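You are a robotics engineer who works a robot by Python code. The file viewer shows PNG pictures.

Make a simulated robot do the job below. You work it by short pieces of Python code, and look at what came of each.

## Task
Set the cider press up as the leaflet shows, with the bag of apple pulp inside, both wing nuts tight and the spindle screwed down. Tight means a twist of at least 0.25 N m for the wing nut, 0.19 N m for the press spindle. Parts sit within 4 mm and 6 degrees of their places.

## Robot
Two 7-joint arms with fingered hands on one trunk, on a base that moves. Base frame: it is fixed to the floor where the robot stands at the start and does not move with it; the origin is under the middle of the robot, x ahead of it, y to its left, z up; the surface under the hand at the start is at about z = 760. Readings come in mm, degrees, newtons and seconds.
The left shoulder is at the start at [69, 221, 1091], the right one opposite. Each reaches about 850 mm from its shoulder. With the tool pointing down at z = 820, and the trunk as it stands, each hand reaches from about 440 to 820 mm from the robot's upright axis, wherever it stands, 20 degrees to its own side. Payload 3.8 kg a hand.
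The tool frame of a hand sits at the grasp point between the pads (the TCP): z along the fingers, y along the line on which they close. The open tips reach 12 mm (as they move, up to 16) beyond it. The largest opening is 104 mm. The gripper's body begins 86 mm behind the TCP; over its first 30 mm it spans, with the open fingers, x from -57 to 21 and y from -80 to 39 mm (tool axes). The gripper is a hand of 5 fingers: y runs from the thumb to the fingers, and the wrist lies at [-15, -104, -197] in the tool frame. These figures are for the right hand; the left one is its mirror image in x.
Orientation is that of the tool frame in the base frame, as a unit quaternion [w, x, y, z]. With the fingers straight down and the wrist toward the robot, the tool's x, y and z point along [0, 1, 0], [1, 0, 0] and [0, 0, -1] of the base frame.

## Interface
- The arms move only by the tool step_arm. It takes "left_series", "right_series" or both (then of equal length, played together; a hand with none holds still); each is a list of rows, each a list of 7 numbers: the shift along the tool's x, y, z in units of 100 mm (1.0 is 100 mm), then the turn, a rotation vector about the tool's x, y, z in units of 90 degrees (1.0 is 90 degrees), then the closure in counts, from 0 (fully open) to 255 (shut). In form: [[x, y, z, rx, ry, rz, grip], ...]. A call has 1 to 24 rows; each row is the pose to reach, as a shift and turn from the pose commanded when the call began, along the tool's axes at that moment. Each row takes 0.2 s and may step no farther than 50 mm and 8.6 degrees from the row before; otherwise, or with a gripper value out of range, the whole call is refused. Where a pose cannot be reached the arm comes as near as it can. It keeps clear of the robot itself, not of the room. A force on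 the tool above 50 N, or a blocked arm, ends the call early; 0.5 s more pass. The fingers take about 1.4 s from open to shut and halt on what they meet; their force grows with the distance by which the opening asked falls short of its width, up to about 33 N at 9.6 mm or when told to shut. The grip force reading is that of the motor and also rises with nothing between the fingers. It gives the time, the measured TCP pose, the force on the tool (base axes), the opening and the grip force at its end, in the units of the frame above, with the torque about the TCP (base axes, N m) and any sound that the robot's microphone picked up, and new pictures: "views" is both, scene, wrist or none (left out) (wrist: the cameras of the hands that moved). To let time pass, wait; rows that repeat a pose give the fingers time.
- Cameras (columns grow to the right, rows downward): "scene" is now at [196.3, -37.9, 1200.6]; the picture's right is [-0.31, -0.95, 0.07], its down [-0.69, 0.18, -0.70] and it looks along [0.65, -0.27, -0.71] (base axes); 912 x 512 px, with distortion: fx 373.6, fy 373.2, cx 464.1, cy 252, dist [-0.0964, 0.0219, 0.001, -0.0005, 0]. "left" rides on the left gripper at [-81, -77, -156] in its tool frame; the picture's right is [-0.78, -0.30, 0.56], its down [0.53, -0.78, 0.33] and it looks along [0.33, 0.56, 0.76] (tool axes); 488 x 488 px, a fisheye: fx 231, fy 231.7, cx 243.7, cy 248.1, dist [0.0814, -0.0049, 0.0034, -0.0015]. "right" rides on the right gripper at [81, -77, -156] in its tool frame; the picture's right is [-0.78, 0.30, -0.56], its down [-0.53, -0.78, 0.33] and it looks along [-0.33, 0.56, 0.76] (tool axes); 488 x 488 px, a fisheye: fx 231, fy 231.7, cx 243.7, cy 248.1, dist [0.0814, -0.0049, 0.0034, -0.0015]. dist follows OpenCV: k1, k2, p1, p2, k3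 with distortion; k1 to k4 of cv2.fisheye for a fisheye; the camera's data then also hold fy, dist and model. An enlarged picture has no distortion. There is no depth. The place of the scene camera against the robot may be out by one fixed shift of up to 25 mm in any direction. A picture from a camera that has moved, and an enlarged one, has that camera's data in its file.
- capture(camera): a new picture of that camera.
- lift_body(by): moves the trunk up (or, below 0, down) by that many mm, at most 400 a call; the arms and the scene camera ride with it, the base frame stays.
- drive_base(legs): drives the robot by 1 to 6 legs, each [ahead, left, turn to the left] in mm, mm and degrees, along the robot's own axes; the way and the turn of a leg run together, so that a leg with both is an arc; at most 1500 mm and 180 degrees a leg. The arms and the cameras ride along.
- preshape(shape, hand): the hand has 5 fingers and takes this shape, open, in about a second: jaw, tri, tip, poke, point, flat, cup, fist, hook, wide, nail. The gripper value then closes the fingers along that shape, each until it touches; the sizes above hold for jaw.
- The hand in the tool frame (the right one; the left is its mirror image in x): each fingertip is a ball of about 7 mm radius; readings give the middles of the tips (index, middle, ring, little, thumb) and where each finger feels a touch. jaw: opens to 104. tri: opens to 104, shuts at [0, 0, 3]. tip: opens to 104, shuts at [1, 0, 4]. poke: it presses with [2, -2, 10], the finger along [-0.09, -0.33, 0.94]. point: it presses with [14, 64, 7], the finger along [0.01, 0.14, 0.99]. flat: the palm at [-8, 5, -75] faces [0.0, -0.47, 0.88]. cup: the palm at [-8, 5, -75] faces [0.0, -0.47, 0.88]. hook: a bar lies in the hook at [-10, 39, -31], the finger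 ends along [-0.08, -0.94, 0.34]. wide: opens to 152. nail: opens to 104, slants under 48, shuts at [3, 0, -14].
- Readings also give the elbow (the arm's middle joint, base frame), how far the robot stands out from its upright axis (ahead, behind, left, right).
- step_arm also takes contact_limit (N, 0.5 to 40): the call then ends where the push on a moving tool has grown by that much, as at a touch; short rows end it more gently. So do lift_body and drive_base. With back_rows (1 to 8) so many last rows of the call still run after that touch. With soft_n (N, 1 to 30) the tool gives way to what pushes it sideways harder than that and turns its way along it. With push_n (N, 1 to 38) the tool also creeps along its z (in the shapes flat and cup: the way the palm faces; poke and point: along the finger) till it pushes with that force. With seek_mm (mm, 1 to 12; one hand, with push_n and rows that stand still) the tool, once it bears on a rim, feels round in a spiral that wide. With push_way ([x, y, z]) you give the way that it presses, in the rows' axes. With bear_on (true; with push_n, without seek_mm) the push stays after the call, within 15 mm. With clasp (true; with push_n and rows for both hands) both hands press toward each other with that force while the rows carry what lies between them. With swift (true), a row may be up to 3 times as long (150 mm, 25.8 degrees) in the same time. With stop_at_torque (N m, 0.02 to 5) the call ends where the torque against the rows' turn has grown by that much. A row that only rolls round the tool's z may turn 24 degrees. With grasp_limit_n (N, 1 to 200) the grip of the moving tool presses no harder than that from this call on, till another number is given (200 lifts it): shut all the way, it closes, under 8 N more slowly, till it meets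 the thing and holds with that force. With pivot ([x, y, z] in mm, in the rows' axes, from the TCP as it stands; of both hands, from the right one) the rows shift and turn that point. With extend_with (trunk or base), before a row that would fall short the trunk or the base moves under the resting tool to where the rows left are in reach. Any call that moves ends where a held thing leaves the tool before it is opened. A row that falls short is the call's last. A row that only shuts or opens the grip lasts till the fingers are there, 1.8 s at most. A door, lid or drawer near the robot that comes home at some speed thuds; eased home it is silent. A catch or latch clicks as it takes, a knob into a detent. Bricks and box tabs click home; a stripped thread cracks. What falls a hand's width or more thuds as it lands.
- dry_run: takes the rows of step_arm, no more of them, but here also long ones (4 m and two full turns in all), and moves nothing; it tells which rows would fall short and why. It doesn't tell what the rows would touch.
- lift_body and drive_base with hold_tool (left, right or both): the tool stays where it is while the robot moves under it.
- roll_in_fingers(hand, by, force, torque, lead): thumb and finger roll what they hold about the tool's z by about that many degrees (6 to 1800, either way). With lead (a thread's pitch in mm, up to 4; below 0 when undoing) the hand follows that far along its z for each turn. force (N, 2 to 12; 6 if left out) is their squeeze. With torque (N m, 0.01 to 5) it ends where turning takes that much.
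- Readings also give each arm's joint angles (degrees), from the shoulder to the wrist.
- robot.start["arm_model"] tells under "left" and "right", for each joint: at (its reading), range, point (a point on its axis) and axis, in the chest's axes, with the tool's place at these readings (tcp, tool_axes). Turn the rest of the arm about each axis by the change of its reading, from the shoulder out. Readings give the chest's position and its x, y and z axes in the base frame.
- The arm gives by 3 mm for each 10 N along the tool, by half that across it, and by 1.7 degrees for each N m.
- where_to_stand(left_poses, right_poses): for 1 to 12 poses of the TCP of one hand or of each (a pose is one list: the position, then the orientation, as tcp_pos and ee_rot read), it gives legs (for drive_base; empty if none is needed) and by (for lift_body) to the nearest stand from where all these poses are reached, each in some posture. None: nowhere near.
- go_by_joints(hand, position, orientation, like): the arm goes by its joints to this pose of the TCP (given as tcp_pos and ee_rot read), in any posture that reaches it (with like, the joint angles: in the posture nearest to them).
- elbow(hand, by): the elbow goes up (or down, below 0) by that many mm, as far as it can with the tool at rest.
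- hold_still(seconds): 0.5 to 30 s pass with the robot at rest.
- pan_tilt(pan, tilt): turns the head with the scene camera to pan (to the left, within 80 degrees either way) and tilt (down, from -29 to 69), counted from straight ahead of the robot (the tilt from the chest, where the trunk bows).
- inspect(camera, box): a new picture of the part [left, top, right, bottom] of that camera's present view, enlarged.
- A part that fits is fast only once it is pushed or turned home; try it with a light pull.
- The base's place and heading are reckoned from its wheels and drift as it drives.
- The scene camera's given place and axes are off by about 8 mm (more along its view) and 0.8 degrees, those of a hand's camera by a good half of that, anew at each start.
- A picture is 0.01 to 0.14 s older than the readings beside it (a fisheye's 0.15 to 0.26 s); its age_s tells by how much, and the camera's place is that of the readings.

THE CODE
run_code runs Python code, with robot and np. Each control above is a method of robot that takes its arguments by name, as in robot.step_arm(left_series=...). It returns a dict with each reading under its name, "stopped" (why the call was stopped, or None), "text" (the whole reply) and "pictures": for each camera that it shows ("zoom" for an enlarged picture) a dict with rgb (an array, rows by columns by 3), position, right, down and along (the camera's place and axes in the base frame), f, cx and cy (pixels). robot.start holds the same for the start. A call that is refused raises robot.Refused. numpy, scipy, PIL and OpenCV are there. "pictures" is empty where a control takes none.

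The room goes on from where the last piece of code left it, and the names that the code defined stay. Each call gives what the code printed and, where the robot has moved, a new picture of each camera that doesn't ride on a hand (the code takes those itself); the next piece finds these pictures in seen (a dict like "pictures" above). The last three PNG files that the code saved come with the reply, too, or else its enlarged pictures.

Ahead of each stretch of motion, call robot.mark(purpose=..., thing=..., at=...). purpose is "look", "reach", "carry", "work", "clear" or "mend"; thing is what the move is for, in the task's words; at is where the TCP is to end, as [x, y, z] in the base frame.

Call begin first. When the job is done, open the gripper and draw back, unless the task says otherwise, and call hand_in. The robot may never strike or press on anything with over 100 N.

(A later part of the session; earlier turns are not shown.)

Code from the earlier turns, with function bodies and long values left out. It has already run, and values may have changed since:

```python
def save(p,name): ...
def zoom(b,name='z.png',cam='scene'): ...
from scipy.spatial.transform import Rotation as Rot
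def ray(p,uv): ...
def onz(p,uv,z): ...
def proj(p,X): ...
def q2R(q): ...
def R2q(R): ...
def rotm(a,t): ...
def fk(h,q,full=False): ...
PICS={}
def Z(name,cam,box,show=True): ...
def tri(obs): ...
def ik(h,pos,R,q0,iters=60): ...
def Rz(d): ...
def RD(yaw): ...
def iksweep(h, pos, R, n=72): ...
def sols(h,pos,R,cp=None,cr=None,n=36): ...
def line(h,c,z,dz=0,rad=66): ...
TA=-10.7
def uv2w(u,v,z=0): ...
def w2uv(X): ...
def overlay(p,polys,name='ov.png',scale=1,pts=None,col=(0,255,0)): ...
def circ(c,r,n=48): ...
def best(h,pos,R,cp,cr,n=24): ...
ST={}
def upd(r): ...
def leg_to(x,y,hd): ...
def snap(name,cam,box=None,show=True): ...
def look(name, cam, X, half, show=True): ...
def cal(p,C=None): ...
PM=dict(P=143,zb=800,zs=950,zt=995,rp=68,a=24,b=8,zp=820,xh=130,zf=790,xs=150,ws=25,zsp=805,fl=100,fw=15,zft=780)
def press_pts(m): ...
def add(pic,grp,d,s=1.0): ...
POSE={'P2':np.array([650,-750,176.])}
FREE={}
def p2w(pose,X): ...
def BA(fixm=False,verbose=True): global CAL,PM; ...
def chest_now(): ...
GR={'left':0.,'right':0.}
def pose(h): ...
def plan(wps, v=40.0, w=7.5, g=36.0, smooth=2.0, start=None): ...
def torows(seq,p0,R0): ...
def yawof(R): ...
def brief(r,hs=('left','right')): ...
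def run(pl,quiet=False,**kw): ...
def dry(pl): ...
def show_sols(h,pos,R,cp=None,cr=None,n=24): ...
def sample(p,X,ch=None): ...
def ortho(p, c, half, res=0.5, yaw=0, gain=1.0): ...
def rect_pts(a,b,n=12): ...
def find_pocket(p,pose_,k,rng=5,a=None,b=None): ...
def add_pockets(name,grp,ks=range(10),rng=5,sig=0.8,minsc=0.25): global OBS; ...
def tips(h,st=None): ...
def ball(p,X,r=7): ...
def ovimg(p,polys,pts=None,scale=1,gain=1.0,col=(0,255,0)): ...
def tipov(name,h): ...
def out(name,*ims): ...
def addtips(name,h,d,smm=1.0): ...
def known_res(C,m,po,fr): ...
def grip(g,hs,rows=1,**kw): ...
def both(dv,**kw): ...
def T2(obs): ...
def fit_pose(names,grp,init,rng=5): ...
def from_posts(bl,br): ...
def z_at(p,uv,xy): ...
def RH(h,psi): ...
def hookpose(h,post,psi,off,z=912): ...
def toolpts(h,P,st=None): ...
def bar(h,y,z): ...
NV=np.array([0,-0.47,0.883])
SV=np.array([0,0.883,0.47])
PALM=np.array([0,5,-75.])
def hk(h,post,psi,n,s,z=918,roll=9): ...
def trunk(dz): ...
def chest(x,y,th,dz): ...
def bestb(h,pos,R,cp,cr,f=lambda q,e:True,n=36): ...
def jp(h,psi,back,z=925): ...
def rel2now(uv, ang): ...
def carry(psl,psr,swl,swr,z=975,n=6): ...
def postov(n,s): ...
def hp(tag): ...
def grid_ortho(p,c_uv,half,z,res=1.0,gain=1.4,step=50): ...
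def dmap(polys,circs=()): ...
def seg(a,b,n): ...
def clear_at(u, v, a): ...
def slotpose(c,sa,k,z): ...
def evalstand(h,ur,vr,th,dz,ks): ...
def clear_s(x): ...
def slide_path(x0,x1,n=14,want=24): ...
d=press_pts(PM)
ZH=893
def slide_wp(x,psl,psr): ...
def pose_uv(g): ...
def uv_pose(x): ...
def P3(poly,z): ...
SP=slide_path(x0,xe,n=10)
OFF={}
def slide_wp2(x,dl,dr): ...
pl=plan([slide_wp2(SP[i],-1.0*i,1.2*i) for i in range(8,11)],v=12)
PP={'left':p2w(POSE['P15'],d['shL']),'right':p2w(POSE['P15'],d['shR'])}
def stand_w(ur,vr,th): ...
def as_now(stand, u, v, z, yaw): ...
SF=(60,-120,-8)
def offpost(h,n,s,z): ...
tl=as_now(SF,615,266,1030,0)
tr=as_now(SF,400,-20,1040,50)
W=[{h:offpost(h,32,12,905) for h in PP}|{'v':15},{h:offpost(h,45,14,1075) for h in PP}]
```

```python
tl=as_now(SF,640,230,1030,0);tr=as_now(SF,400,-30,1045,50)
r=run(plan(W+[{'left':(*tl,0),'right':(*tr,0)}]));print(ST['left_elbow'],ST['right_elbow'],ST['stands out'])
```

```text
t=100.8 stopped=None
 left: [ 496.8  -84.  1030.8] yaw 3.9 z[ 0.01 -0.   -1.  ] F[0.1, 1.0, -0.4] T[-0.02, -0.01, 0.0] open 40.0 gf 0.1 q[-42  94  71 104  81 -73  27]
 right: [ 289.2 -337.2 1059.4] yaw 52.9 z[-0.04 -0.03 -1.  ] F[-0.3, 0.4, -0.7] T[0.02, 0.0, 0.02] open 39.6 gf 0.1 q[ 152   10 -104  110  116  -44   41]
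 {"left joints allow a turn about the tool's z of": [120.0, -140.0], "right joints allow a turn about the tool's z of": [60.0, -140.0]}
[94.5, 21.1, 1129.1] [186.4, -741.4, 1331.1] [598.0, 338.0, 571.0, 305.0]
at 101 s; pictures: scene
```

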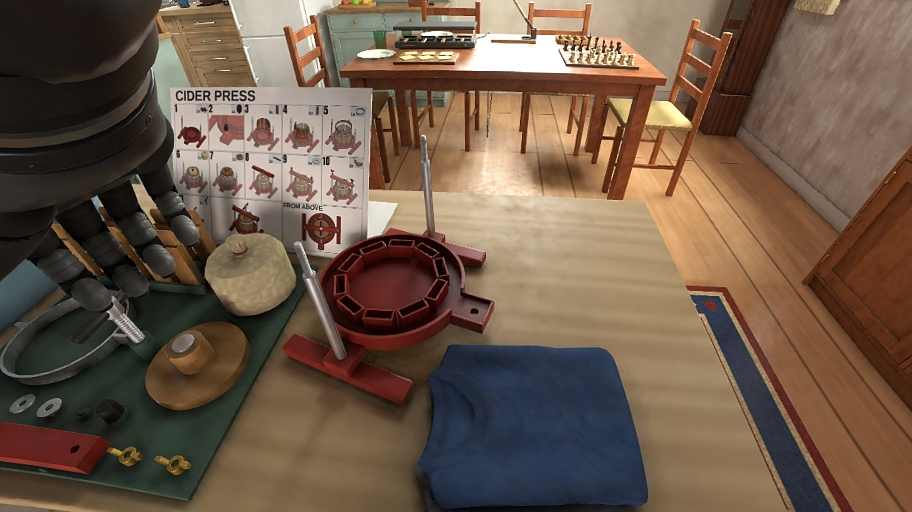

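```python
snap('S16','scene',[270,200,520,410],False);fit_pose(['S16'],'P16',POSE['P15'],rng=3)
robot.mark(purpose='reach',thing='plug',at=[float(a) for a in uv2w(392,10,1045)])
r=upd(robot.drive_base(legs=[leg_to(*stand_w(*SF))]));brief(r);print(ST['robot x, y, heading'],stand_w(*SF))
r=upd(robot.preshape(shape='tri',hand='right'));GR['right']=0;print(ST['right_fingertips'])
r=upd(robot.pan_tilt(pan=8,tilt=42))
snap('L17','left',show=False);snap('R17','right',show=False);out('a',PICS['L17']['rgb'],PICS['R17']['rgb'])
```

```text
P16 [ 571.62 -415.53  243.61] 10 rms 0.29
t=103.7 stopped=None
 left: [ 665.9  113.  1032.4] yaw -10.3 z[ 0. -0. -1.] F[0.5, 0.3, 0.3] T[0.03, -0.01, 0.0] open 40.0 gf 0.0 q[-42  94  71 104  81 -73  27]
 right: [ 401.   -81.3 1060.3] yaw 38.6 z[-0.05 -0.01 -1.  ] F[-0.4, -0.4, 0.6] T[0.0, 0.01, 0.02] open 39.6 gf 0.1 q[ 152   10 -104  110  116  -44   41]
[37.5, -135.0, -18.3] [  36.68 -129.05  -18.7 ]
[[9.2, 58.6, 3.2], [-8.7, 57.7, 3.3], [-25.0, -5.8, -51.5], [-38.1, -6.6, -57.4], [3.7, -53.9, 2.6]]
at 106 s; pictures: scene, a.png
```

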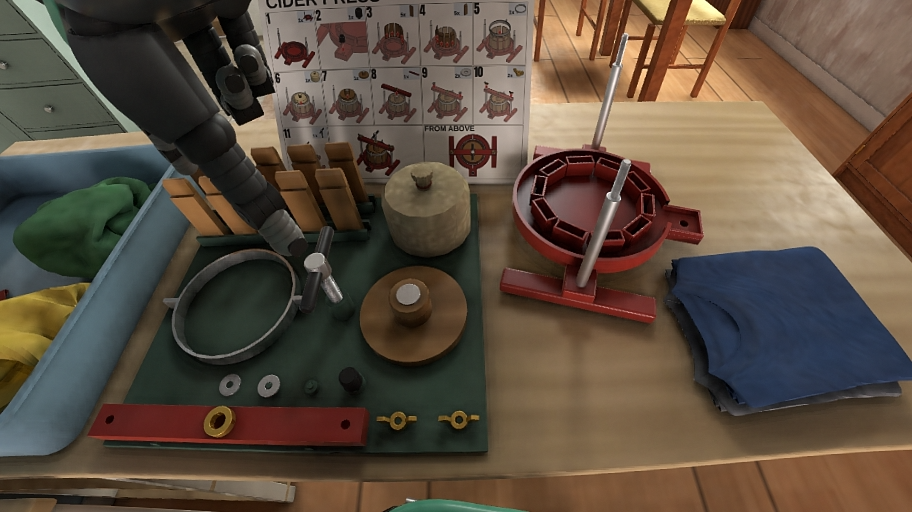

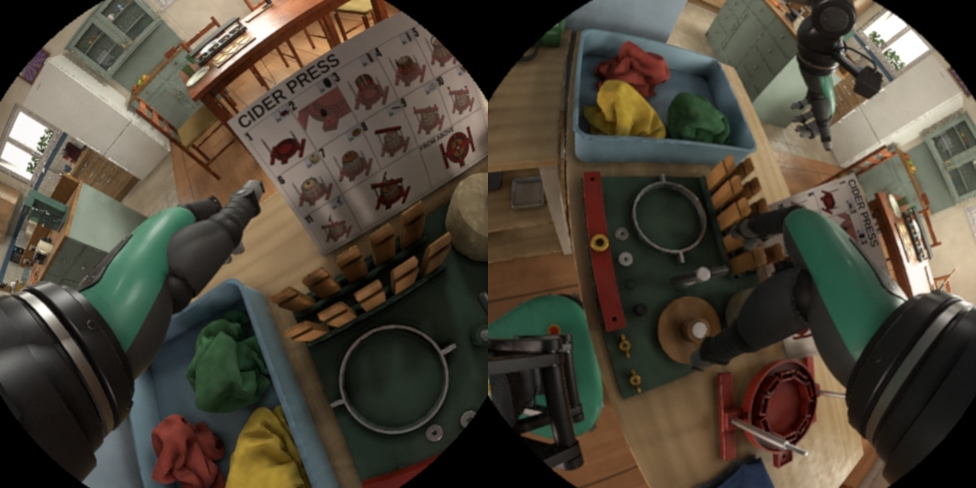

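```python
snap('S17a','scene',[195,350,395,460]);snap('S17b','scene',[320,345,500,450]);
snap('R17a','right',[85,215,175,335],False);snap('R17b','right',[105,300,185,400],False);snap('L17b','left',[405,390,488,470],False)
out('a',*[ovimg(PICS[n],[],gain=1.5) for n in('R17a','R17b','L17b')])
```

```text
at 106 s; pictures: S17a.png, S17b.png, a.png
```

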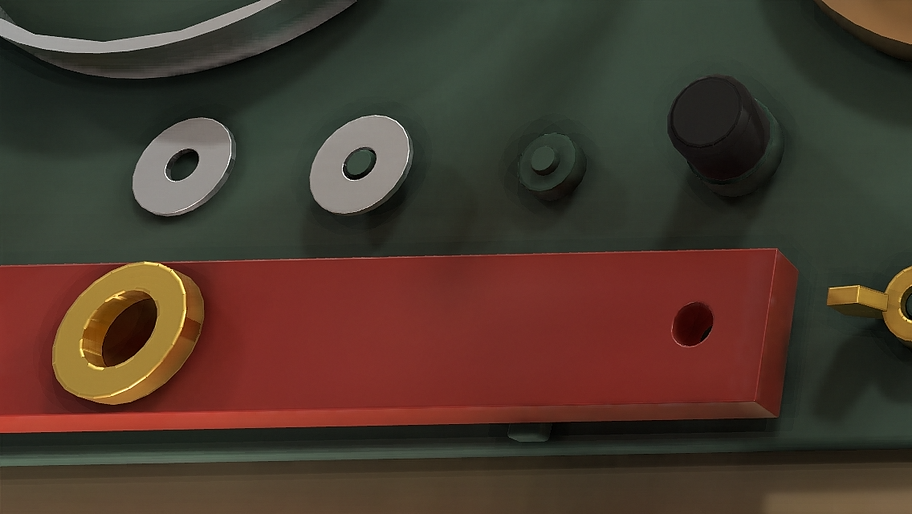

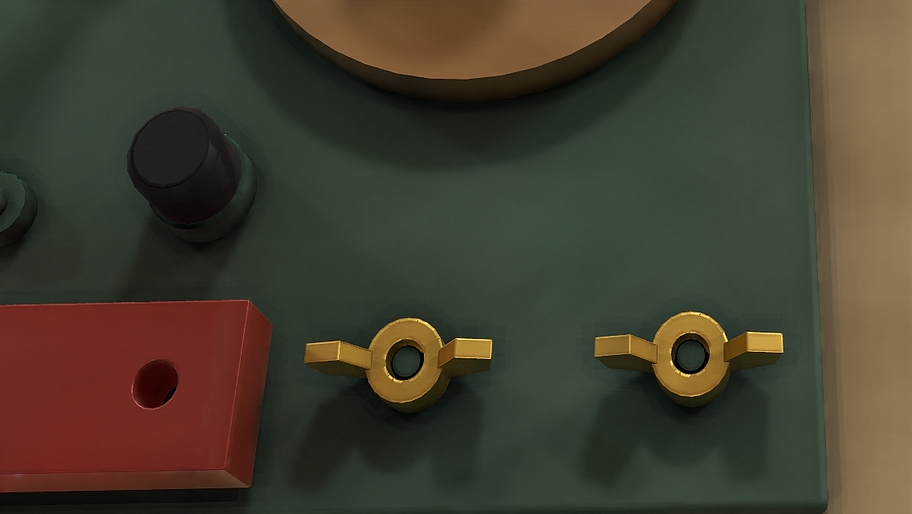

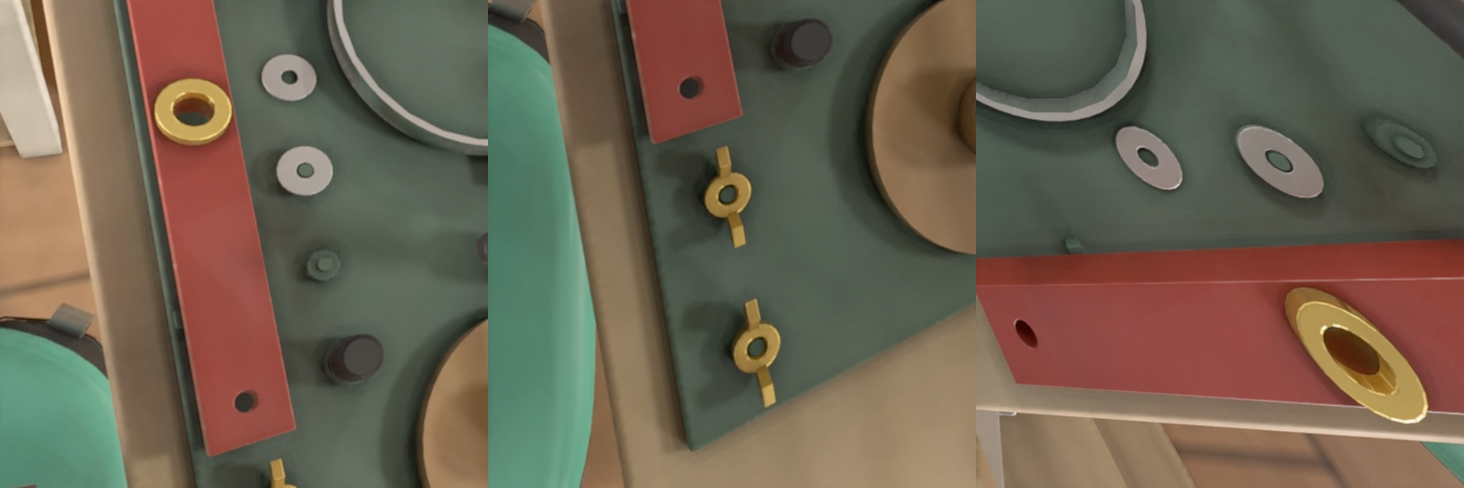

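```python
snap('S17c','scene',[500,130,720,270]);snap('S17d','scene',[560,20,680,200],True)
snap('R17c','right',[245,355,345,470],False);snap('L17c','left',[270,240,380,350],False);snap('L17d','left',[350,195,460,320],False)
out('a',*[ovimg(PICS[n],[],gain=1.5) for n in('R17c','L17c','L17d')])
```

```text
at 106 s; pictures: S17c.png, S17d.png, a.png
```

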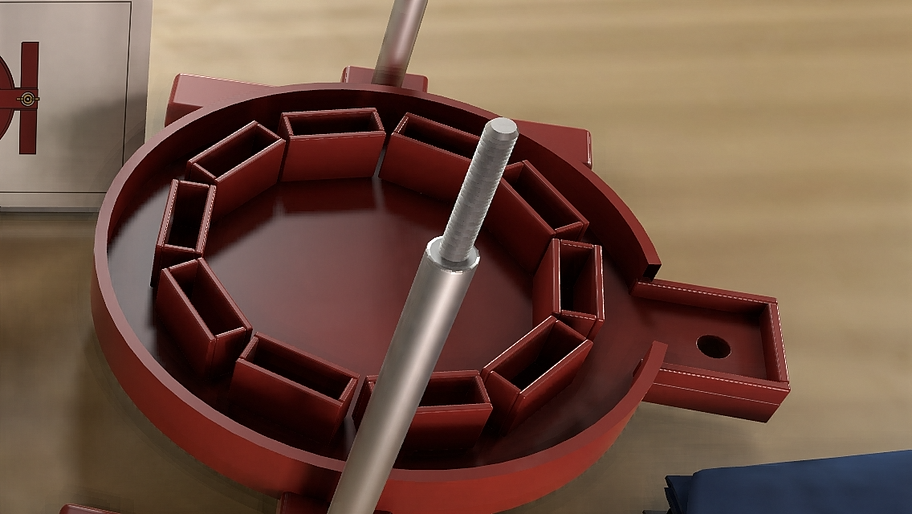

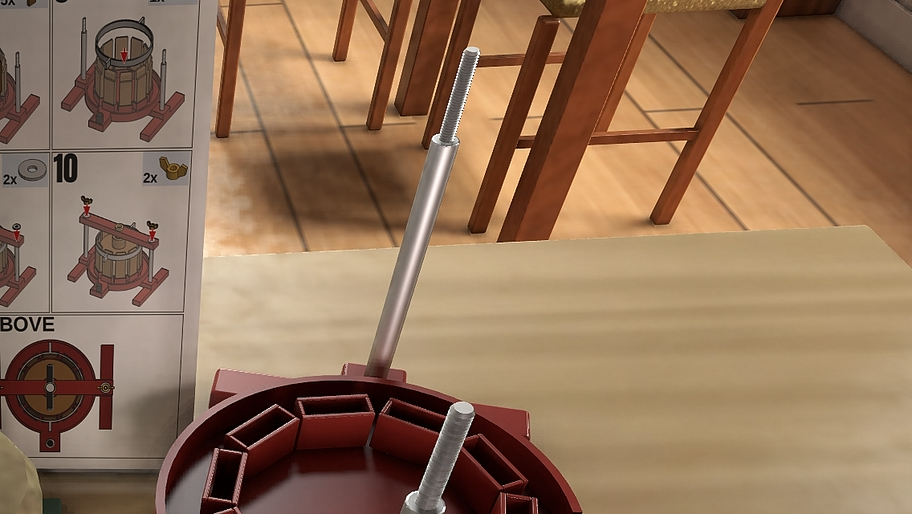

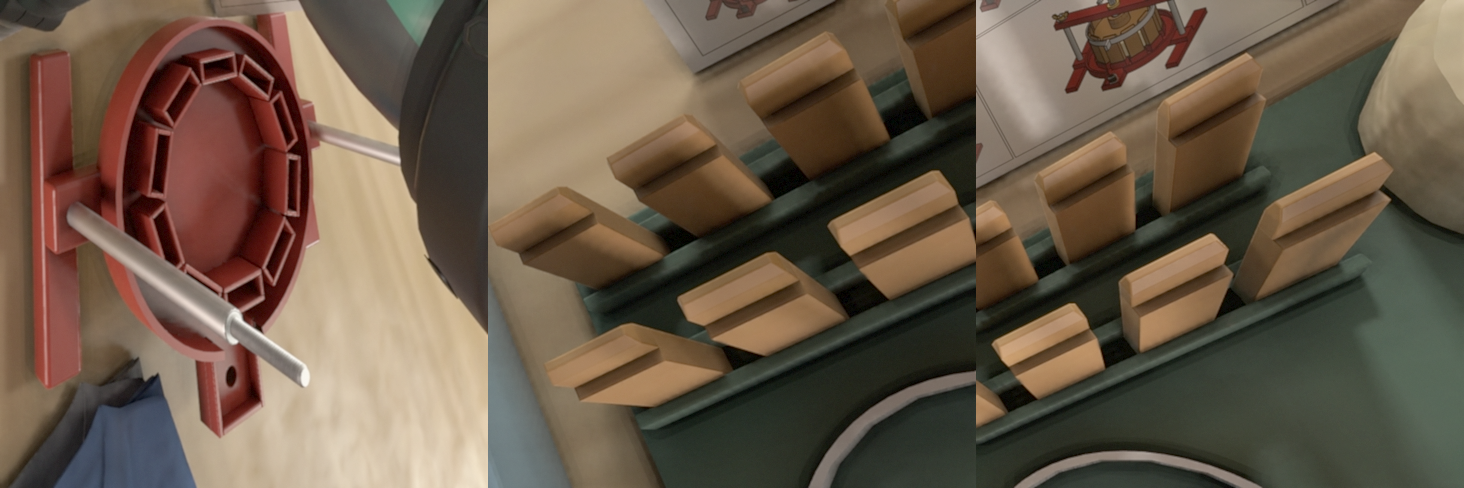

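```python
for g in list(POSE):
    if g!='P2': POSE.pop(g) if g!='P16' else None
P16=POSE.pop('P16')
c=cal(PICS['S17c']);X=onz(c,(451,254),PM['zs']);Y=onz(cal(PICS['S17d']),(445,141),PM['zs']);print(X,Y,P16)
fit_pose(['S17c'],'F1',from_posts(X,Y))
add_pockets('S17c','F1',[0,1,3,4,5,6,7,9],rng=2);add_pockets('R17c','F1',[0,1,2,3,4,5,6,7],rng=3)
add('S17c','F1',dict(topL=(503,126),shL=(452,254),hole=(713,346)),1.5);add('S17d','F1',dict(topR=(472,50),shR=(445,141)),1.5)
add('R17c','F1',dict(topL=(305,375),shL=(234,327),hole=(231,377)),1.5)
def addfree(grp,name,obs,s=1.2):
    FREE[(grp,name)]=T2(obs)[0]
    for n,uv in obs: add(n,grp,{name:uv},s)
addfree('F1','w1',[('S17a',(183,166)),('R17a',(289,77)),('L17b',(1148-976,157))])
addfree('F1','w2',[('S17a',(360,164)),('R17a',(305,170)),('L17b',(1279-976,160))])
addfree('F1','peg',[('S17a',(543,158)),('R17a',(324,263))])
addfree('F1','plug',[('S17a',(706,112)),('S17b',(170,149)),('R17a',(365,354)),('R17b',(812-488,39))])
addfree('F1','bhR',[('S17a',(692,324)),('S17b',(155,384)),('R17a',(245,401)),('R17b',(690-488,88))])
addfree('F1','bnut',[('S17a',(119,329)),('R17a',(192,109)),('L17b',(1355-976,360))],2)
addfree('F1','n1',[('S17b',(405,358)),('R17b',(728-488,194))])
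addfree('F1','n2',[('S17b',(690,355)),('R17b',(758-488,347))])
sd=BA()
for k,v in FREE.items(): print(k,v,w2uv(v),sd[3][k])
```

```text
[ 444.7  -360.73  947.56] [ 685.77 -481.04  947.56] [ 571.62 -415.53  243.61]
F1 [ 564.62 -420.85 -116.6 ] 10 rms 0.57
S17c 0:(0.5,-0.2|2.10) 1:(-0.7,0.6|1.78) 3:(0.1,-0.0|2.31) 4:(1.0,-0.2|2.44) 5:(-0.7,0.1|2.43) 6:(0.1,-0.1|2.05) 7:(-0.0,0.2|1.93) 9:(-1.5,-0.3|1.84)
R17c 0:(0.9,-2.3|1.37) 1:(-0.5,-2.2|1.44) 2:(-1.8,-1.2|1.35) 3:(-2.2,0.2|1.26) 4:(-1.2,1.7|1.48) 5:(-1.3,2.7|1.49) 6:(0.7,2.0|1.28) 7:(1.8,1.6|1.34)
S2a rms 2.16 worst fboR [-5.84 -2.49]
S2b rms 1.61 worst shR [-0.4   2.02]
L2a rms 2.11 worst ffiR [-4.22 -2.52]
R2a rms 1.07 worst spR [-0.23  2.49]
L2 rms 2.28 worst topL [-2.63 -0.52]
R2 rms 1.46 worst topL [ 0.54 -1.6 ]
L3b rms 2.03 worst shL [-3.15  0.47]
R3b rms 1.52 worst topR [-1.24  1.12]
R3c rms 0.95 worst baseL [ 1.08 -0.33]
L3a rms 1.24 worst spR [0.18 2.3 ]
R3a rms 0.80 worst p8 [ 0.34 -1.25]
S2c rms 1.21 worst p2 [-2.28 -0.15]
L4 rms 8.34 worst shL [ 0.17 -9.98]
R4 rms 9.23 worst shR [11.72 -1.86]
S17c rms 1.72 worst p9 [3.1  1.08]
R17c rms 1.45 worst topL [-1.45  3.31]
S17d rms 0.32 worst topR [ 0.25 -0.23]
S17a rms 0.78 worst bnut [-1.39  0.85]
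R17a rms 1.36 worst plug [-2.53 -0.3 ]
L17b rms 5.81 worst bnut [ 3.24 -7.51]
S17b rms 0.63 worst plug [ 0.38 -0.98]
R17b rms 1.05 worst plug [-1.42 -0.28]
left [-2.75  1.9  -5.06  0.47 -0.6  -0.07] +- [0.48 0.51 0.69 0.06 0.08 0.06]
right [ 0.69 -1.41 -2.4  -0.73  0.33 -0.18] +- [0.42 0.36 0.49 0.04 0.05 0.04]
scene [-3.13  4.45 11.51 -0.19 -0.35  0.62 10.88 -9.09  0.73] +- [4.45 3.53 3.09 0.06 0.06 0.04 2.32 4.41 3.98]
{'P': 135.1, 'zb': 797.9, 'zs': 947.2, 'zt': 989.5, 'rp': 75.8, 'a': 21.2, 'b': 8.5, 'zp': 824.3, 'xh': 134.6, 'zf': 800.3, 'xs': 156.0, 'ws': 24.5, 'zsp': 807.0, 'fl': 99.3, 'fw': 14.0, 'zft': 781.4}
P2 [ 653.69 -724.8   174.47] +- [0.44 0.27 0.05]
F1 [ 563.98 -420.41 -116.48] +- [0.79 0.75 0.08]
('F1', 'w1') [407.84  80.64 768.38] [385.78 154.96 768.38] [0.49 0.58 0.95]
('F1', 'w2') [395.16  27.36 776.79] [383.21 100.25 776.79] [0.46 0.49 0.8 ]
('F1', 'peg') [386.91 -21.99 776.77] [384.26  50.23 776.77] [0.89 0.77 2.29]
('F1', 'plug') [382.8  -71.58 797.17] [389.43   0.74 797.17] [0.71 0.46 1.63]
('F1', 'bhR') [331.2  -68.65 797.58] [338.18  -5.97 797.58] [0.55 0.44 1.6 ]
('F1', 'bnut') [354.85  65.48 804.19] [336.52 130.22 804.19] [0.53 0.64 1.  ]
('F1', 'n1') [ 330.89 -119.35  778.09] [347.3  -55.84 778.09] [0.63 0.48 2.  ]
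('F1', 'n2') [ 319.3  -183.33  777.39] [ 347.79 -120.86  777.39] [0.61 0.58 1.93]
at 106 s; pictures: none, as the robot has not moved
```

```python
def extras(r):
    known=set(robot.start)|{'pictures','text'}
    return {k:v for k,v in r.items() if k not in known and 'allow a turn' not in k}
def brief(r,hs=('left','right')):
    s=f"t={r.get('time_s')} stopped={r.get('stopped')}"
    for h in hs:
        p,R=pose(h); s+=f"\n {h}: {p} yaw {yawof(R):.1f} z{R[:,2]} F{ST[h+'_force']} T{ST[h+'_ft_torque']} open {ST[h+'_opening']} gf {ST[h+'_grip_force']} q{np.round(ST[h+'_joint angles']).astype(int)} elb{np.round(ST[h+'_elbow']).astype(int)}"
    ex={k:v for k,v in extras(r).items() if not k.startswith('stopped in')}
    if ex: s+='\n '+str(ex)
    print(s)
def run(pl,quiet=False,**kw):
    hs=list(pl);n=len(pl[hs[0]]);k=int(np.ceil(n/24));cuts=[round(n*i/k) for i in range(k+1)]
    ref={h:pose(h) for h in hs}
    for a,b in zip(cuts[:-1],cuts[1:]):
        r=upd(robot.step_arm(**{h+'_series':torows(pl[h][a:b],*ref[h]) for h in hs},views='none',**kw))
        short=any('out of reach' in k_ for k_ in r)
        for h in hs: GR[h]=float(round(pl[h][b-1][2])); ref[h]=pl[h][b-1][:2]
        if r['stopped'] or short: break
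    r['short']=short if short else None
    if not short: r.pop('short')
    if not quiet or r['stopped'] or short: brief(r,hs)
    return r
def G(op): return float(np.clip(255*(1-op/104),0,255))
def chain(P,rs,step=9):
    o=[]
    for a,b,ra,rb in zip(P[:-1],P[1:],rs[:-1],rs[1:]):
        n=max(2,int(np.linalg.norm(np.subtract(b,a))/step)+1)
        o+=[[*(np.array(a)+(np.subtract(b,a))*t),ra+(rb-ra)*t] for t in np.linspace(0,1,n)]
    return o
def hand_spheres(h,op,shape='tri'):
    t=op/2+7;S=[]
    xs=(9,-9) if shape!='jaw' else (6,-11,-27,-43)
    for x in xs: S+=chain([(x,t,3),(x,t*0.85+14,-14),(x,t*0.6+24,-40),(x,20,-82)],[7,9,9,11])
    if shape!='jaw':
        for x in(-26,-42): S+=chain([(x,-6,-52),(x,8,-38),(x,32,-40),(x,20,-82)],[7,9,9,11])
    S+=chain([(1,-t,3),(1,-t*0.85-11,-17),(3,-t*0.5-25,-58),(5,-35,-90)],[8,10,15,20])
    S+=[[-35,-5,-95,24],[0,-5,-95,24],[-35,-35,-115,26],[0,-35,-115,26]]+chain([(-15,-55,-132),(-15,-104,-197)],[38,48],20)
    S+=chain([(15,-85,-170),(88,-88,-171)],[12,14],15)+[[90,-90,-175,30]]
    S=np.array(S,float)
    if h=='left': S[:,0]*=-1
    return S
def d_seg(P,a,b):
    a=np.array(a,float);ab=np.array(b,float)-a;t=np.clip((P-a)@ab/(ab@ab),0,1);return np.linalg.norm(P-a-t[:,None]*ab,axis=1)
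def d_box(P,c,R,half):
    q=np.abs((P-c)@R)-half;return np.linalg.norm(np.maximum(q,0),axis=1)+np.minimum(q.max(1),0)
def d_cyl(P,c,r,z0,z1):
    a=np.linalg.norm(P[:,:2]-np.array(c)[:2],axis=1)-r;b=np.maximum(z0-P[:,2],P[:,2]-z1)
    return np.hypot(np.maximum(a,0),np.maximum(b,0))+np.minimum(np.maximum(a,b),0)
WORLD={}
def clearance(pl,held=None,skip=(),shape='tri',verbose=True):
    res={}
    for h in pl:
        seq=[(*pose(h),GR[h])]+pl[h]
        for i in range(1,len(seq)):
            for t in(0.33,0.67,1.0):
                p=seq[i-1][0]*(1-t)+seq[i][0]*t;R=seq[i-1][1]@Rot.from_rotvec(Rot.from_matrix(seq[i-1][1].T@seq[i][1]).as_rotvec()*t).as_matrix()
                S=hand_spheres(h,104*(1-seq[i][2]/255) if held is None else held[0],shape)
                if held is not None and len(held)>1: S=np.r_[S,held[1]]
                P=p+S[:,:3]@R.T
                for n,f in WORLD.items():
                    if n in skip: continue
                    dd=f(P)-S[:,3];j=dd.argmin()
                    if (h,n) not in res or dd[j]<res[(h,n)][0]: res[(h,n)]=(dd[j],i,S[j,:3])
    o=sorted(res.items(),key=lambda kv:kv[1][0])
    if verbose: print('clear:',' | '.join(f"{k[0][0]}-{k[1]} {v[0]:.0f}@{v[1]}{np.round(v[2]).astype(int)}" for k,v in o[:5]))
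    return o[0][1][0]
def set_world(grp,shift=(0,0)):
    d=press_pts(PM);po=POSE[grp].copy()
    for n in'LR': WORLD['post'+n]=lambda P,n=n:d_cyl(P,p2w(po,d['top'+n]),7,790,PM['zt'])
    WORLD['tray']=lambda P:d_cyl(P,po,108,760,824)
    U=lambda u,v,z=0:uv2w(u,v,z)+[shift[0],shift[1],0]
    WORLD['leaflet']=lambda P:d_box(P,U(775,-20,915),Rz(TA-3)@rotm([0,1,0],np.radians(12)),np.array([4,212,158]))
    WORLD['bag']=lambda P:np.minimum(d_cyl(P,U(636,-56),61,760,852),d_cyl(P,U(636,-56),13,760,890))
    WORLD['plate']=lambda P:np.minimum(d_cyl(P,U(482,-60),61,760,783),d_cyl(P,U(482,-60),22,760,826))
    WORLD['spindle']=lambda P:d_cyl(P,U(490,32),52,760,886)
    WORLD['beam']=lambda P:d_box(P,U(337,130,781),Rz(TA),np.array([19,152,17]))
    WORLD['cloth']=lambda P:d_box(P,U(450,-510,780),Rz(TA),np.array([108,125,20]))
    WORLD['tub']=lambda P:d_box(P,U(560,520,820),Rz(TA),np.array([270,200,60]))
set_world('F1')
PLUG=FREE[('F1','plug')].copy()
Rp=RD(TA+80)
pl=plan([{'right':(PLUG+[0,0,110],Rp,G(60))},{'right':(PLUG+[0,0,35],Rp,G(46)),'v':25}]);dry(pl);clearance(pl);
```

```text
10 rows; every row is in reach
right fingertips at the last pose, as now bent (base frame): [[395.0, -14.0, 829.0], [412.0, -20.0, 828.0], [404.0, -87.0, 887.0], [415.0, -93.0, 894.0], [362.0, -128.0, 830.0]]
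clear: r-spindle -7@9[-42  32 -40] | r-beam 34@10[  1 -30   3] | r-plate 55@10[  1 -30   3] | r-bag 143@10[-42   8 -38] | r-postL 153@10[ -15 -104 -197]
at 106 s; pictures: scene
```

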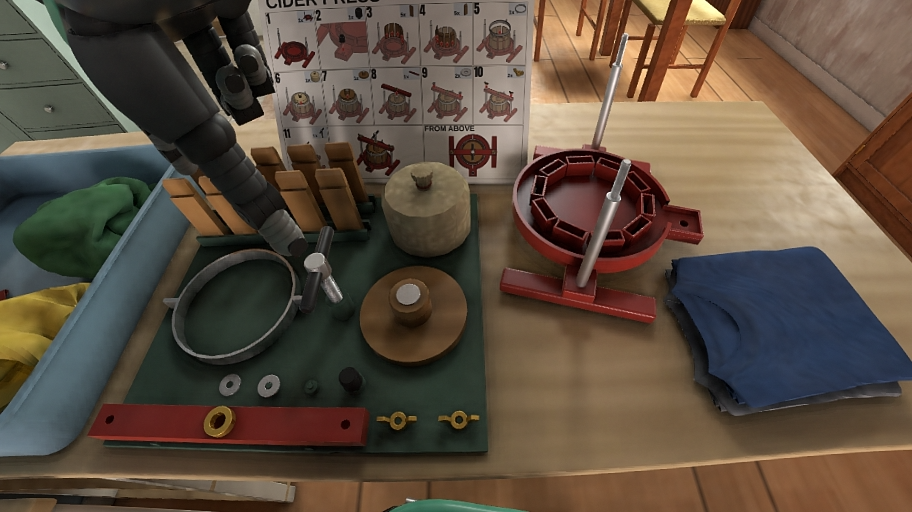

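```python
snap('S17e','scene',[270,215,480,375]);snap('R17e','right',[160,250,260,370],False);snap('S17f','scene',[365,150,490,262])
out('a',ovimg(PICS['R17e'],[],gain=1.5))
```

```text
at 106 s; pictures: S17e.png, S17f.png, a.png
```

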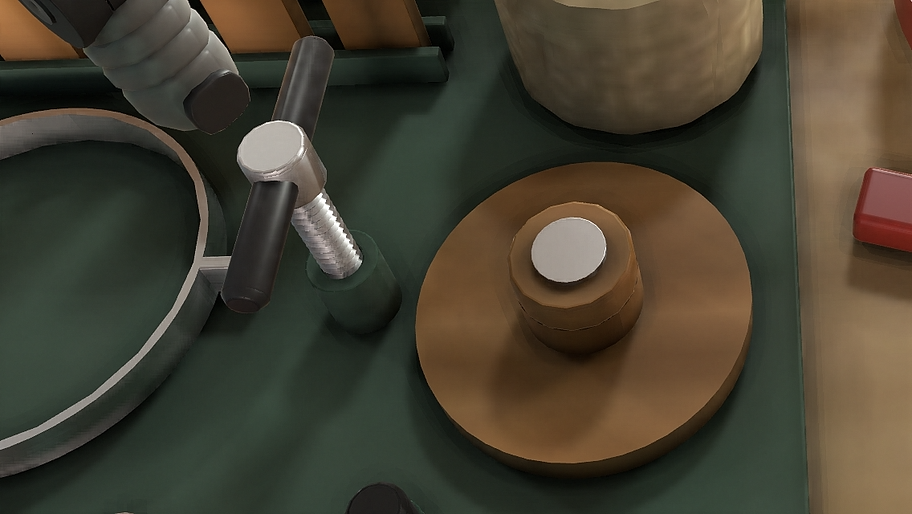

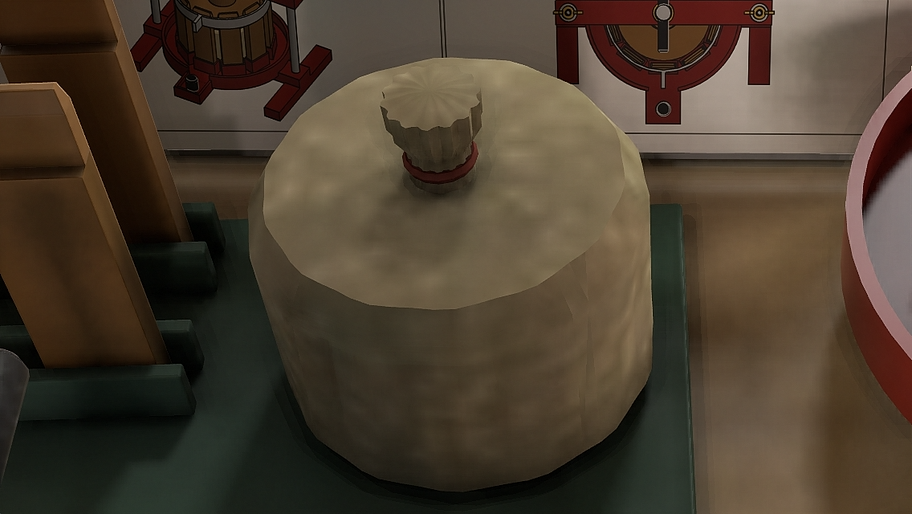

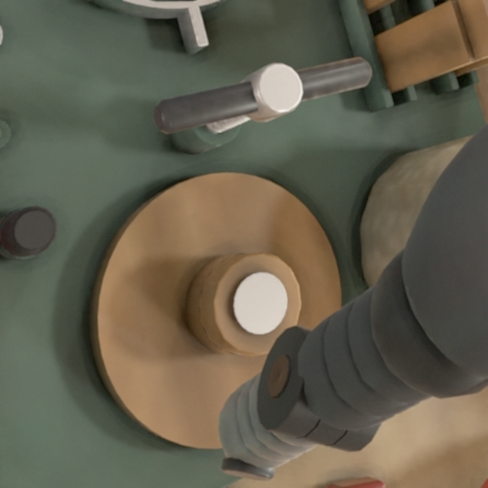

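```python
for n,o in dict(sp=[('S17e',(271,145)),('R17e',(281,88))],spn=[('S17e',(246,300)),('R17e',(160,117))],spf=[('S17e',(316,50)),('R17e',(366,72))],plate=[('S17e',(568,249)),('R17e',(260,302))]).items():
    X,e=T2(o);print(n,X,w2uv(X),e);globals()['X_'+n]=X
WORLD['spindle']=lambda P:np.minimum(d_seg(P,X_spn,X_spf)-7,d_cyl(P,X_sp,11,760,X_sp[2]))
Rp=RD(TA+55)
pl=plan([{'right':(PLUG+[0,0,120],Rp,G(50))},{'right':(PLUG+[0,0,30],Rp,G(38)),'v':25}])
pl2=plan([{'right':(PLUG+[0,0,120],Rp,G(50))},{'right':(PLUG+[0,0,30],Rp,G(38))},{'right':(PLUG+[0,0,-4],Rp,G(36))}])
r=dry(pl2)
if clearance(pl2)>4 and 'every row' in r['text']:
    run(pl);print(ST['right_fingertips'])
    p=look('R18','right',PLUG,45,False);q=look('S18','scene',PLUG+[0,0,10],70,False)
    out('a',ovimg(cal(p),[circ(PLUG,8.5)],gain=1.6),ovimg(cal(q),[circ(PLUG,8.5)],gain=1.6))
```

```text
sp [483.12 -60.31 880.37] [485.92  30.44 880.37] [0.14 0.14]
spn [431.45 -50.51 867.26] [433.33  30.47 867.26] [0.36 0.36]
spf [536.62 -69.89 868.03] [540.26  30.95 868.03] [1.24 1.24]
plate [ 457.13 -150.17  822.73] [477.06 -62.69 822.73] [0.1 0.1]
9 rows; every row is in reach
right fingertips at the last pose, as now bent (base frame): [[419.0, -24.0, 790.0], [431.0, -37.0, 789.0], [395.0, -95.0, 848.0], [403.0, -104.0, 855.0], [340.0, -114.0, 791.0]]
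clear: r-spindle -1@7[ -9  40 -40] | r-beam 7@9[  1 -29  -7] | r-plate 37@9[-9 25  3] | r-bag 133@8[-42  32 -40] | r-postL 185@9[ -15 -104 -197]
at 106 s; pictures: scene
```

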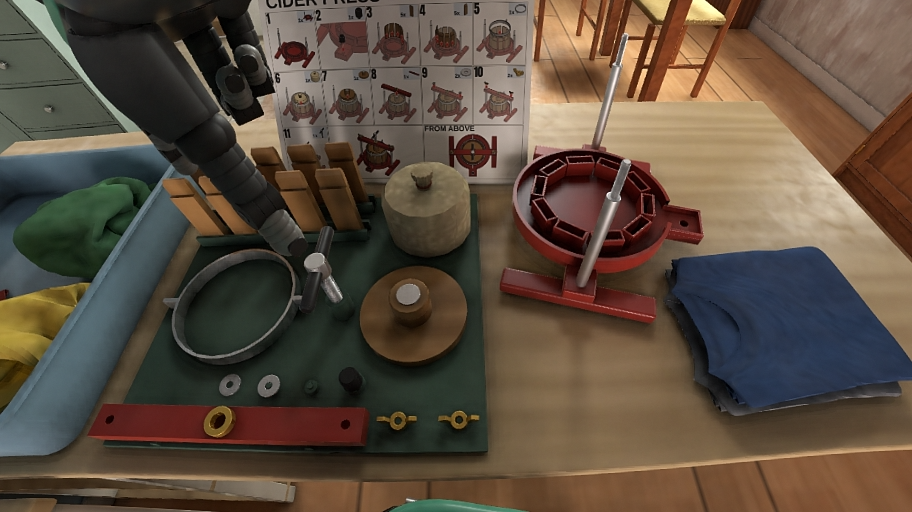

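```python
for y in(55,70,90,105,120):
    Rp=RD(TA+y)
    pl2=plan([{'right':(PLUG+uv2w(-25,-10,120),Rp,G(50))},{'right':(PLUG+uv2w(-14,-5,35),Rp,G(38))},{'right':(PLUG+[0,0,14],Rp,G(36)),'v':15},{'right':(PLUG+[0,0,-4],Rp,G(36)),'v':15}],smooth=1)
    print(y,round(best('right',PLUG,Rp,*chest_now())),end=' ');clearance(pl2)
```

```text
55 27 clear: r-spindle 4@8[ -9  35 -48] | r-beam 7@10[  1 -29  -7] | r-plate 37@10[-9 25  3] | r-bag 133@9[-42  32 -40] | r-postL 185@10[ -15 -104 -197]
70 30 clear: r-spindle 1@8[-26  29 -50] | r-beam 14@10[  1 -29  -7] | r-plate 40@10[  1 -25   3] | r-bag 138@10[-35  -5 -95] | r-postL 161@10[ -15 -104 -197]
90 36 clear: r-spindle -12@11[-42  26 -61] | r-beam 16@12[ 9 30 -6] | r-plate 32@12[  1 -25   3] | r-bag 136@12[ -35  -35 -115] | r-postL 140@12[ -15 -104 -197]
105 34 clear: r-spindle -8@14[-42  23 -72] | r-beam 9@14[ 9 30 -6] | r-plate 26@14[  1 -25   3] | r-bag 130@14[ -35  -35 -115] | r-postL 135@14[ -15 -104 -197]
120 31 clear: r-spindle -2@16[-35  -5 -95] | r-beam 3@16[ 9 30 -6] | r-plate 22@16[  1 -25   3] | r-bag 125@16[ -15  -67 -148] | r-postL 141@16[ -15 -104 -197]
at 106 s; pictures: none, as the robot has not moved
```

```python
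def RT(yaw,ty=0,tx=0): return RD(yaw)@rotm([0,1,0],np.radians(ty))@rotm([1,0,0],np.radians(tx))
for y,t in((70,-12),(70,-16),(80,-16),(80,-20)):
    Rp=RT(TA+y,t)
    pl2=plan([{'right':(PLUG+uv2w(-25,-10,120),Rp,G(50))},{'right':(PLUG+uv2w(-6,0,30),Rp,G(38))},{'right':(PLUG+[0,0,-5],Rp,G(36)),'v':15}],smooth=1)
    print(y,t,round(best('right',PLUG,Rp,*chest_now())),end=' ');clearance(pl2)
Rp=RT(TA+70,-15)
pl=plan([{'right':(PLUG+uv2w(-25,-10,120),Rp,G(50))},{'right':(PLUG+uv2w(-6,0,28),Rp,G(38)),'v':25}])
r=dry(pl)
if clearance(pl)>8 and 'every row' in r['text']:
    run(pl);print(ST['right_fingertips'])
    p=look('R18','right',PLUG,45,False);q=look('S18','scene',PLUG+[0,0,10],70,False)
    out('a',ovimg(cal(p),[circ(PLUG,8.5)],gain=1.6),ovimg(cal(q),[circ(PLUG,8.5)],gain=1.6))
```

```text
70 -12 26 clear: r-spindle -3@8[-42  32 -40] | r-beam 12@10[  1 -32 -17] | r-plate 39@10[  1 -25   3] | r-bag 148@10[-42  32 -40] | r-postL 197@10[ -15 -104 -197]
70 -16 26 clear: r-spindle -2@8[-42  32 -40] | r-beam 11@10[  1 -32 -17] | r-plate 39@10[  1 -25   3] | r-bag 152@10[-42  20 -39] | r-postL 210@10[ -15 -104 -197]
80 -16 26 clear: r-spindle -2@9[-42  32 -40] | r-beam 16@11[  1 -32 -17] | r-plate 35@11[  1 -25   3] | r-bag 154@11[-42   8 -38] | r-postL 190@11[ -15 -104 -197]
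80 -20 25 clear: r-spindle 1@9[-42  32 -40] | r-beam 15@11[  1 -32 -17] | r-plate 35@11[  1 -25   3] | r-bag 157@11[-42   8 -38] | r-postL 201@11[ -15 -104 -197]
10 rows; every row is in reach
right fingertips at the last pose, as now bent (base frame): [[400.0, -16.0, 819.0], [415.0, -25.0, 823.0], [382.0, -82.0, 884.0], [390.0, -88.0, 894.0], [347.0, -123.0, 823.0]]
clear: r-spindle 0@10[-42  32 -40] | r-beam 22@10[  1 -26   3] | r-plate 58@10[  1 -26   3] | r-bag 158@10[-42  20 -39] | r-postL 212@10[ -15 -104 -197]
at 106 s; pictures: scene
```

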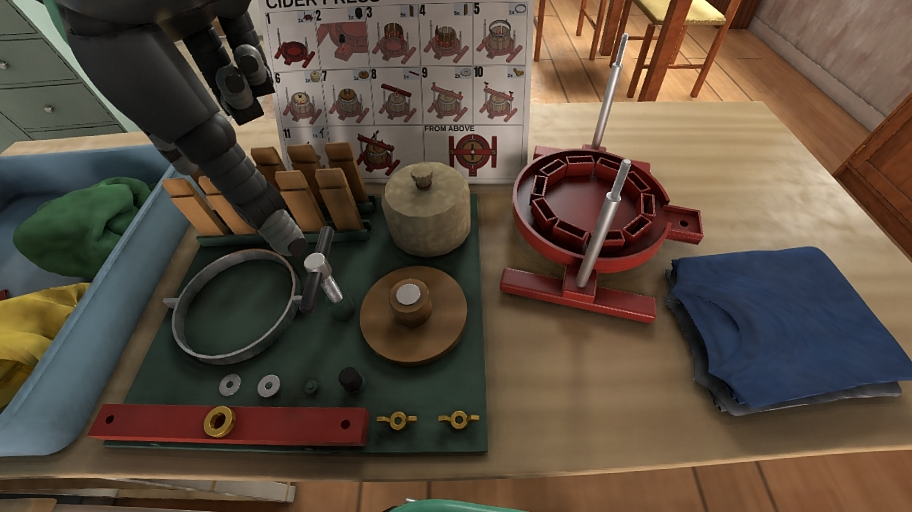

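```python
for y,t in((55,-10),(60,-12),(65,-15),(70,-15),(75,-18)):
    Rp=RT(TA+y,t)
    pl2=plan([{'right':(PLUG+uv2w(-35,-12,120),Rp,G(50))},{'right':(PLUG+uv2w(-24,-2,26),Rp,G(38))},{'right':(PLUG+uv2w(-8,2,4),Rp,G(36)),'v':12},{'right':(PLUG+[0,0,-5],Rp,G(34)),'v':12}],smooth=0.5)
    print(y,t,round(best('right',PLUG,Rp,*chest_now())),end=' ');clearance(pl2)
```

```text
55 -10 27 clear: r-beam 1@8[  1 -25   3] | r-spindle 9@10[-26  26 -61] | r-plate 36@10[-9 24  3] | r-bag 140@10[-42  32 -40] | r-postL 219@10[ -15 -104 -197]
60 -12 26 clear: r-beam 2@8[  1 -25   3] | r-spindle 6@10[-42  26 -61] | r-plate 38@10[-9 24  3] | r-bag 143@10[-42  32 -40] | r-postL 216@10[ -15 -104 -197]
65 -15 26 clear: r-spindle 3@10[-42  26 -61] | r-beam 4@8[  1 -25   3] | r-plate 41@10[-9 24  3] | r-bag 148@10[-42  32 -40] | r-postL 216@10[ -15 -104 -197]
70 -15 26 clear: r-spindle 2@10[-42  26 -61] | r-beam 5@8[  1 -25   3] | r-plate 39@10[  1 -24   3] | r-bag 151@10[-42  32 -40] | r-postL 207@10[ -15 -104 -197]
75 -18 25 clear: r-spindle 3@11[-42  26 -61] | r-beam 7@9[  1 -25   3] | r-plate 37@11[  1 -24   3] | r-bag 155@11[-42   8 -38] | r-postL 206@11[ -15 -104 -197]
at 106 s; pictures: none, as the robot has not moved
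```

```python
def handov(name,h,op,shape='tri',gain=1.8):
    p=cal(PICS[name]);S=hand_spheres(h,op,shape);P=toolpts(h,S[:,:3],p['st'])
    return ovimg(p,[ball(p,X,r) for X,r in list(zip(P,S[:,3]))[::2] if (X-p['position'])@p['along']>30],gain=gain)
snap('S19','scene',[60,0,340,260],False);snap('R19','right',[195,180,335,380],False)
out('a',ovimg(PICS['S19'],[],gain=2));out('b',handov('S19','right',100));out('c',ovimg(PICS['R19'],[],gain=2),handov('R19','right',100))
```

```text
at 106 s; pictures: a.png, b.png, c.png
```

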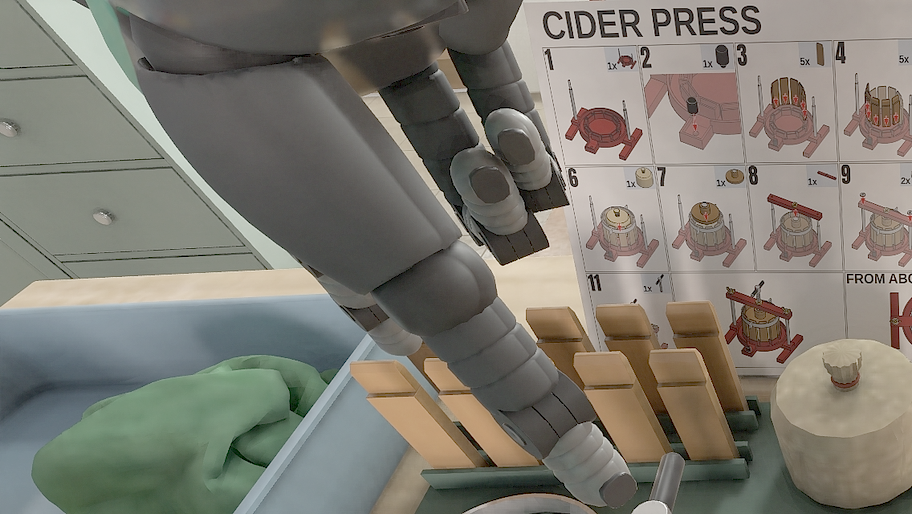

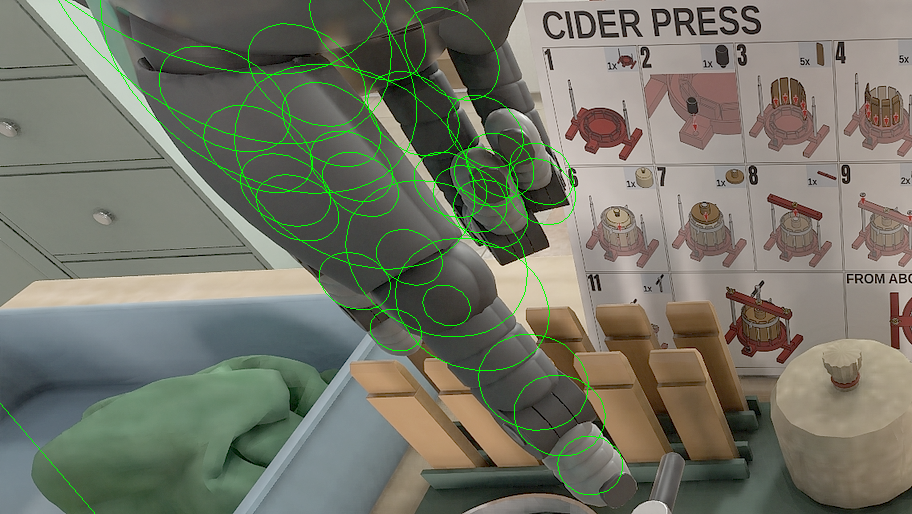

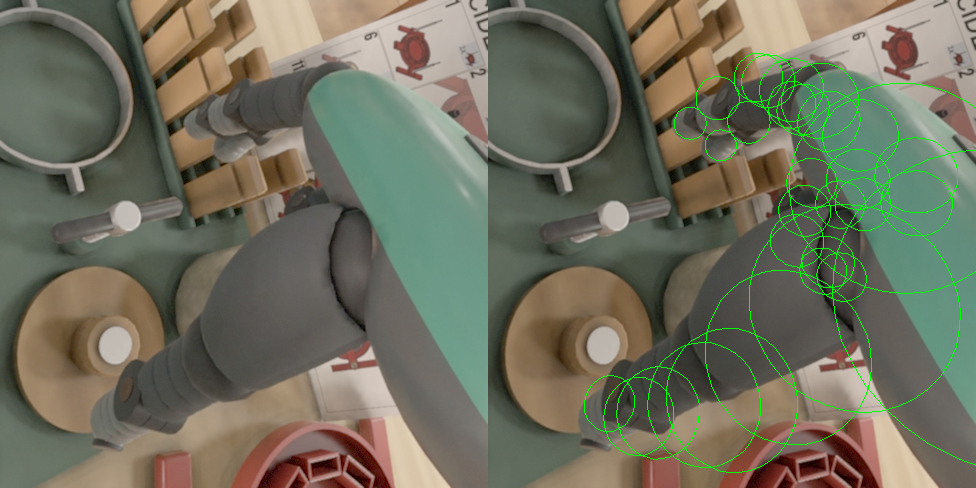

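```python
Rp=RT(TA+58,-10)
w_a={'right':(PLUG+uv2w(-35,-12,120),Rp,G(50))};w_b={'right':(PLUG+uv2w(-22,-3,27),Rp,G(36)),'v':25}
W2=[{'right':(PLUG+uv2w(-6,1,9),Rp,G(35)),'v':10},{'right':(PLUG+[0,0,-5],Rp,G(33)),'v':10}]
clearance(plan([w_a,w_b]+W2,smooth=1))
pl=plan([w_a,w_b]);r=dry(pl)
if 'every row' in r['text']:
    run(pl);print(ST['right_fingertips'])
    p=look('R18','right',PLUG,50,False);q=look('S18','scene',PLUG+[0,0,30],110,False)
    out('a',ovimg(cal(p),[circ(PLUG,8.5)],gain=1.6),ovimg(cal(q),[circ(PLUG,8.5)],gain=1.6))
```

```text
clear: r-beam 6@11[  1 -24   3] | r-spindle 7@11[-42  29 -50] | r-plate 37@13[-9 23  3] | r-bag 141@13[-42  32 -40] | r-postL 213@13[ -15 -104 -197]
10 rows; every row is in reach
right fingertips at the last pose, as now bent (base frame): [[394.0, -22.0, 819.0], [408.0, -34.0, 821.0], [367.0, -86.0, 882.0], [374.0, -94.0, 891.0], [320.0, -115.0, 822.0]]
t=108.8 stopped=None
 right: [361.2 -71.5 822.7] yaw 47.3 z[ 0.13 -0.12 -0.99] F[-0.2, -0.9, 0.5] T[0.0, 0.01, 0.01] open 34.4 gf 0.2 q[ 118   -2 -115  122   46  -52   78] elb[ 304 -419 1188]
[[8.8, 24.1, 4.2], [-8.5, 25.5, 3.9], [-25.5, -6.8, -56.4], [-37.0, -7.7, -61.8], [0.4, -24.3, 4.1]]
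at 109 s; pictures: scene, a.png
```

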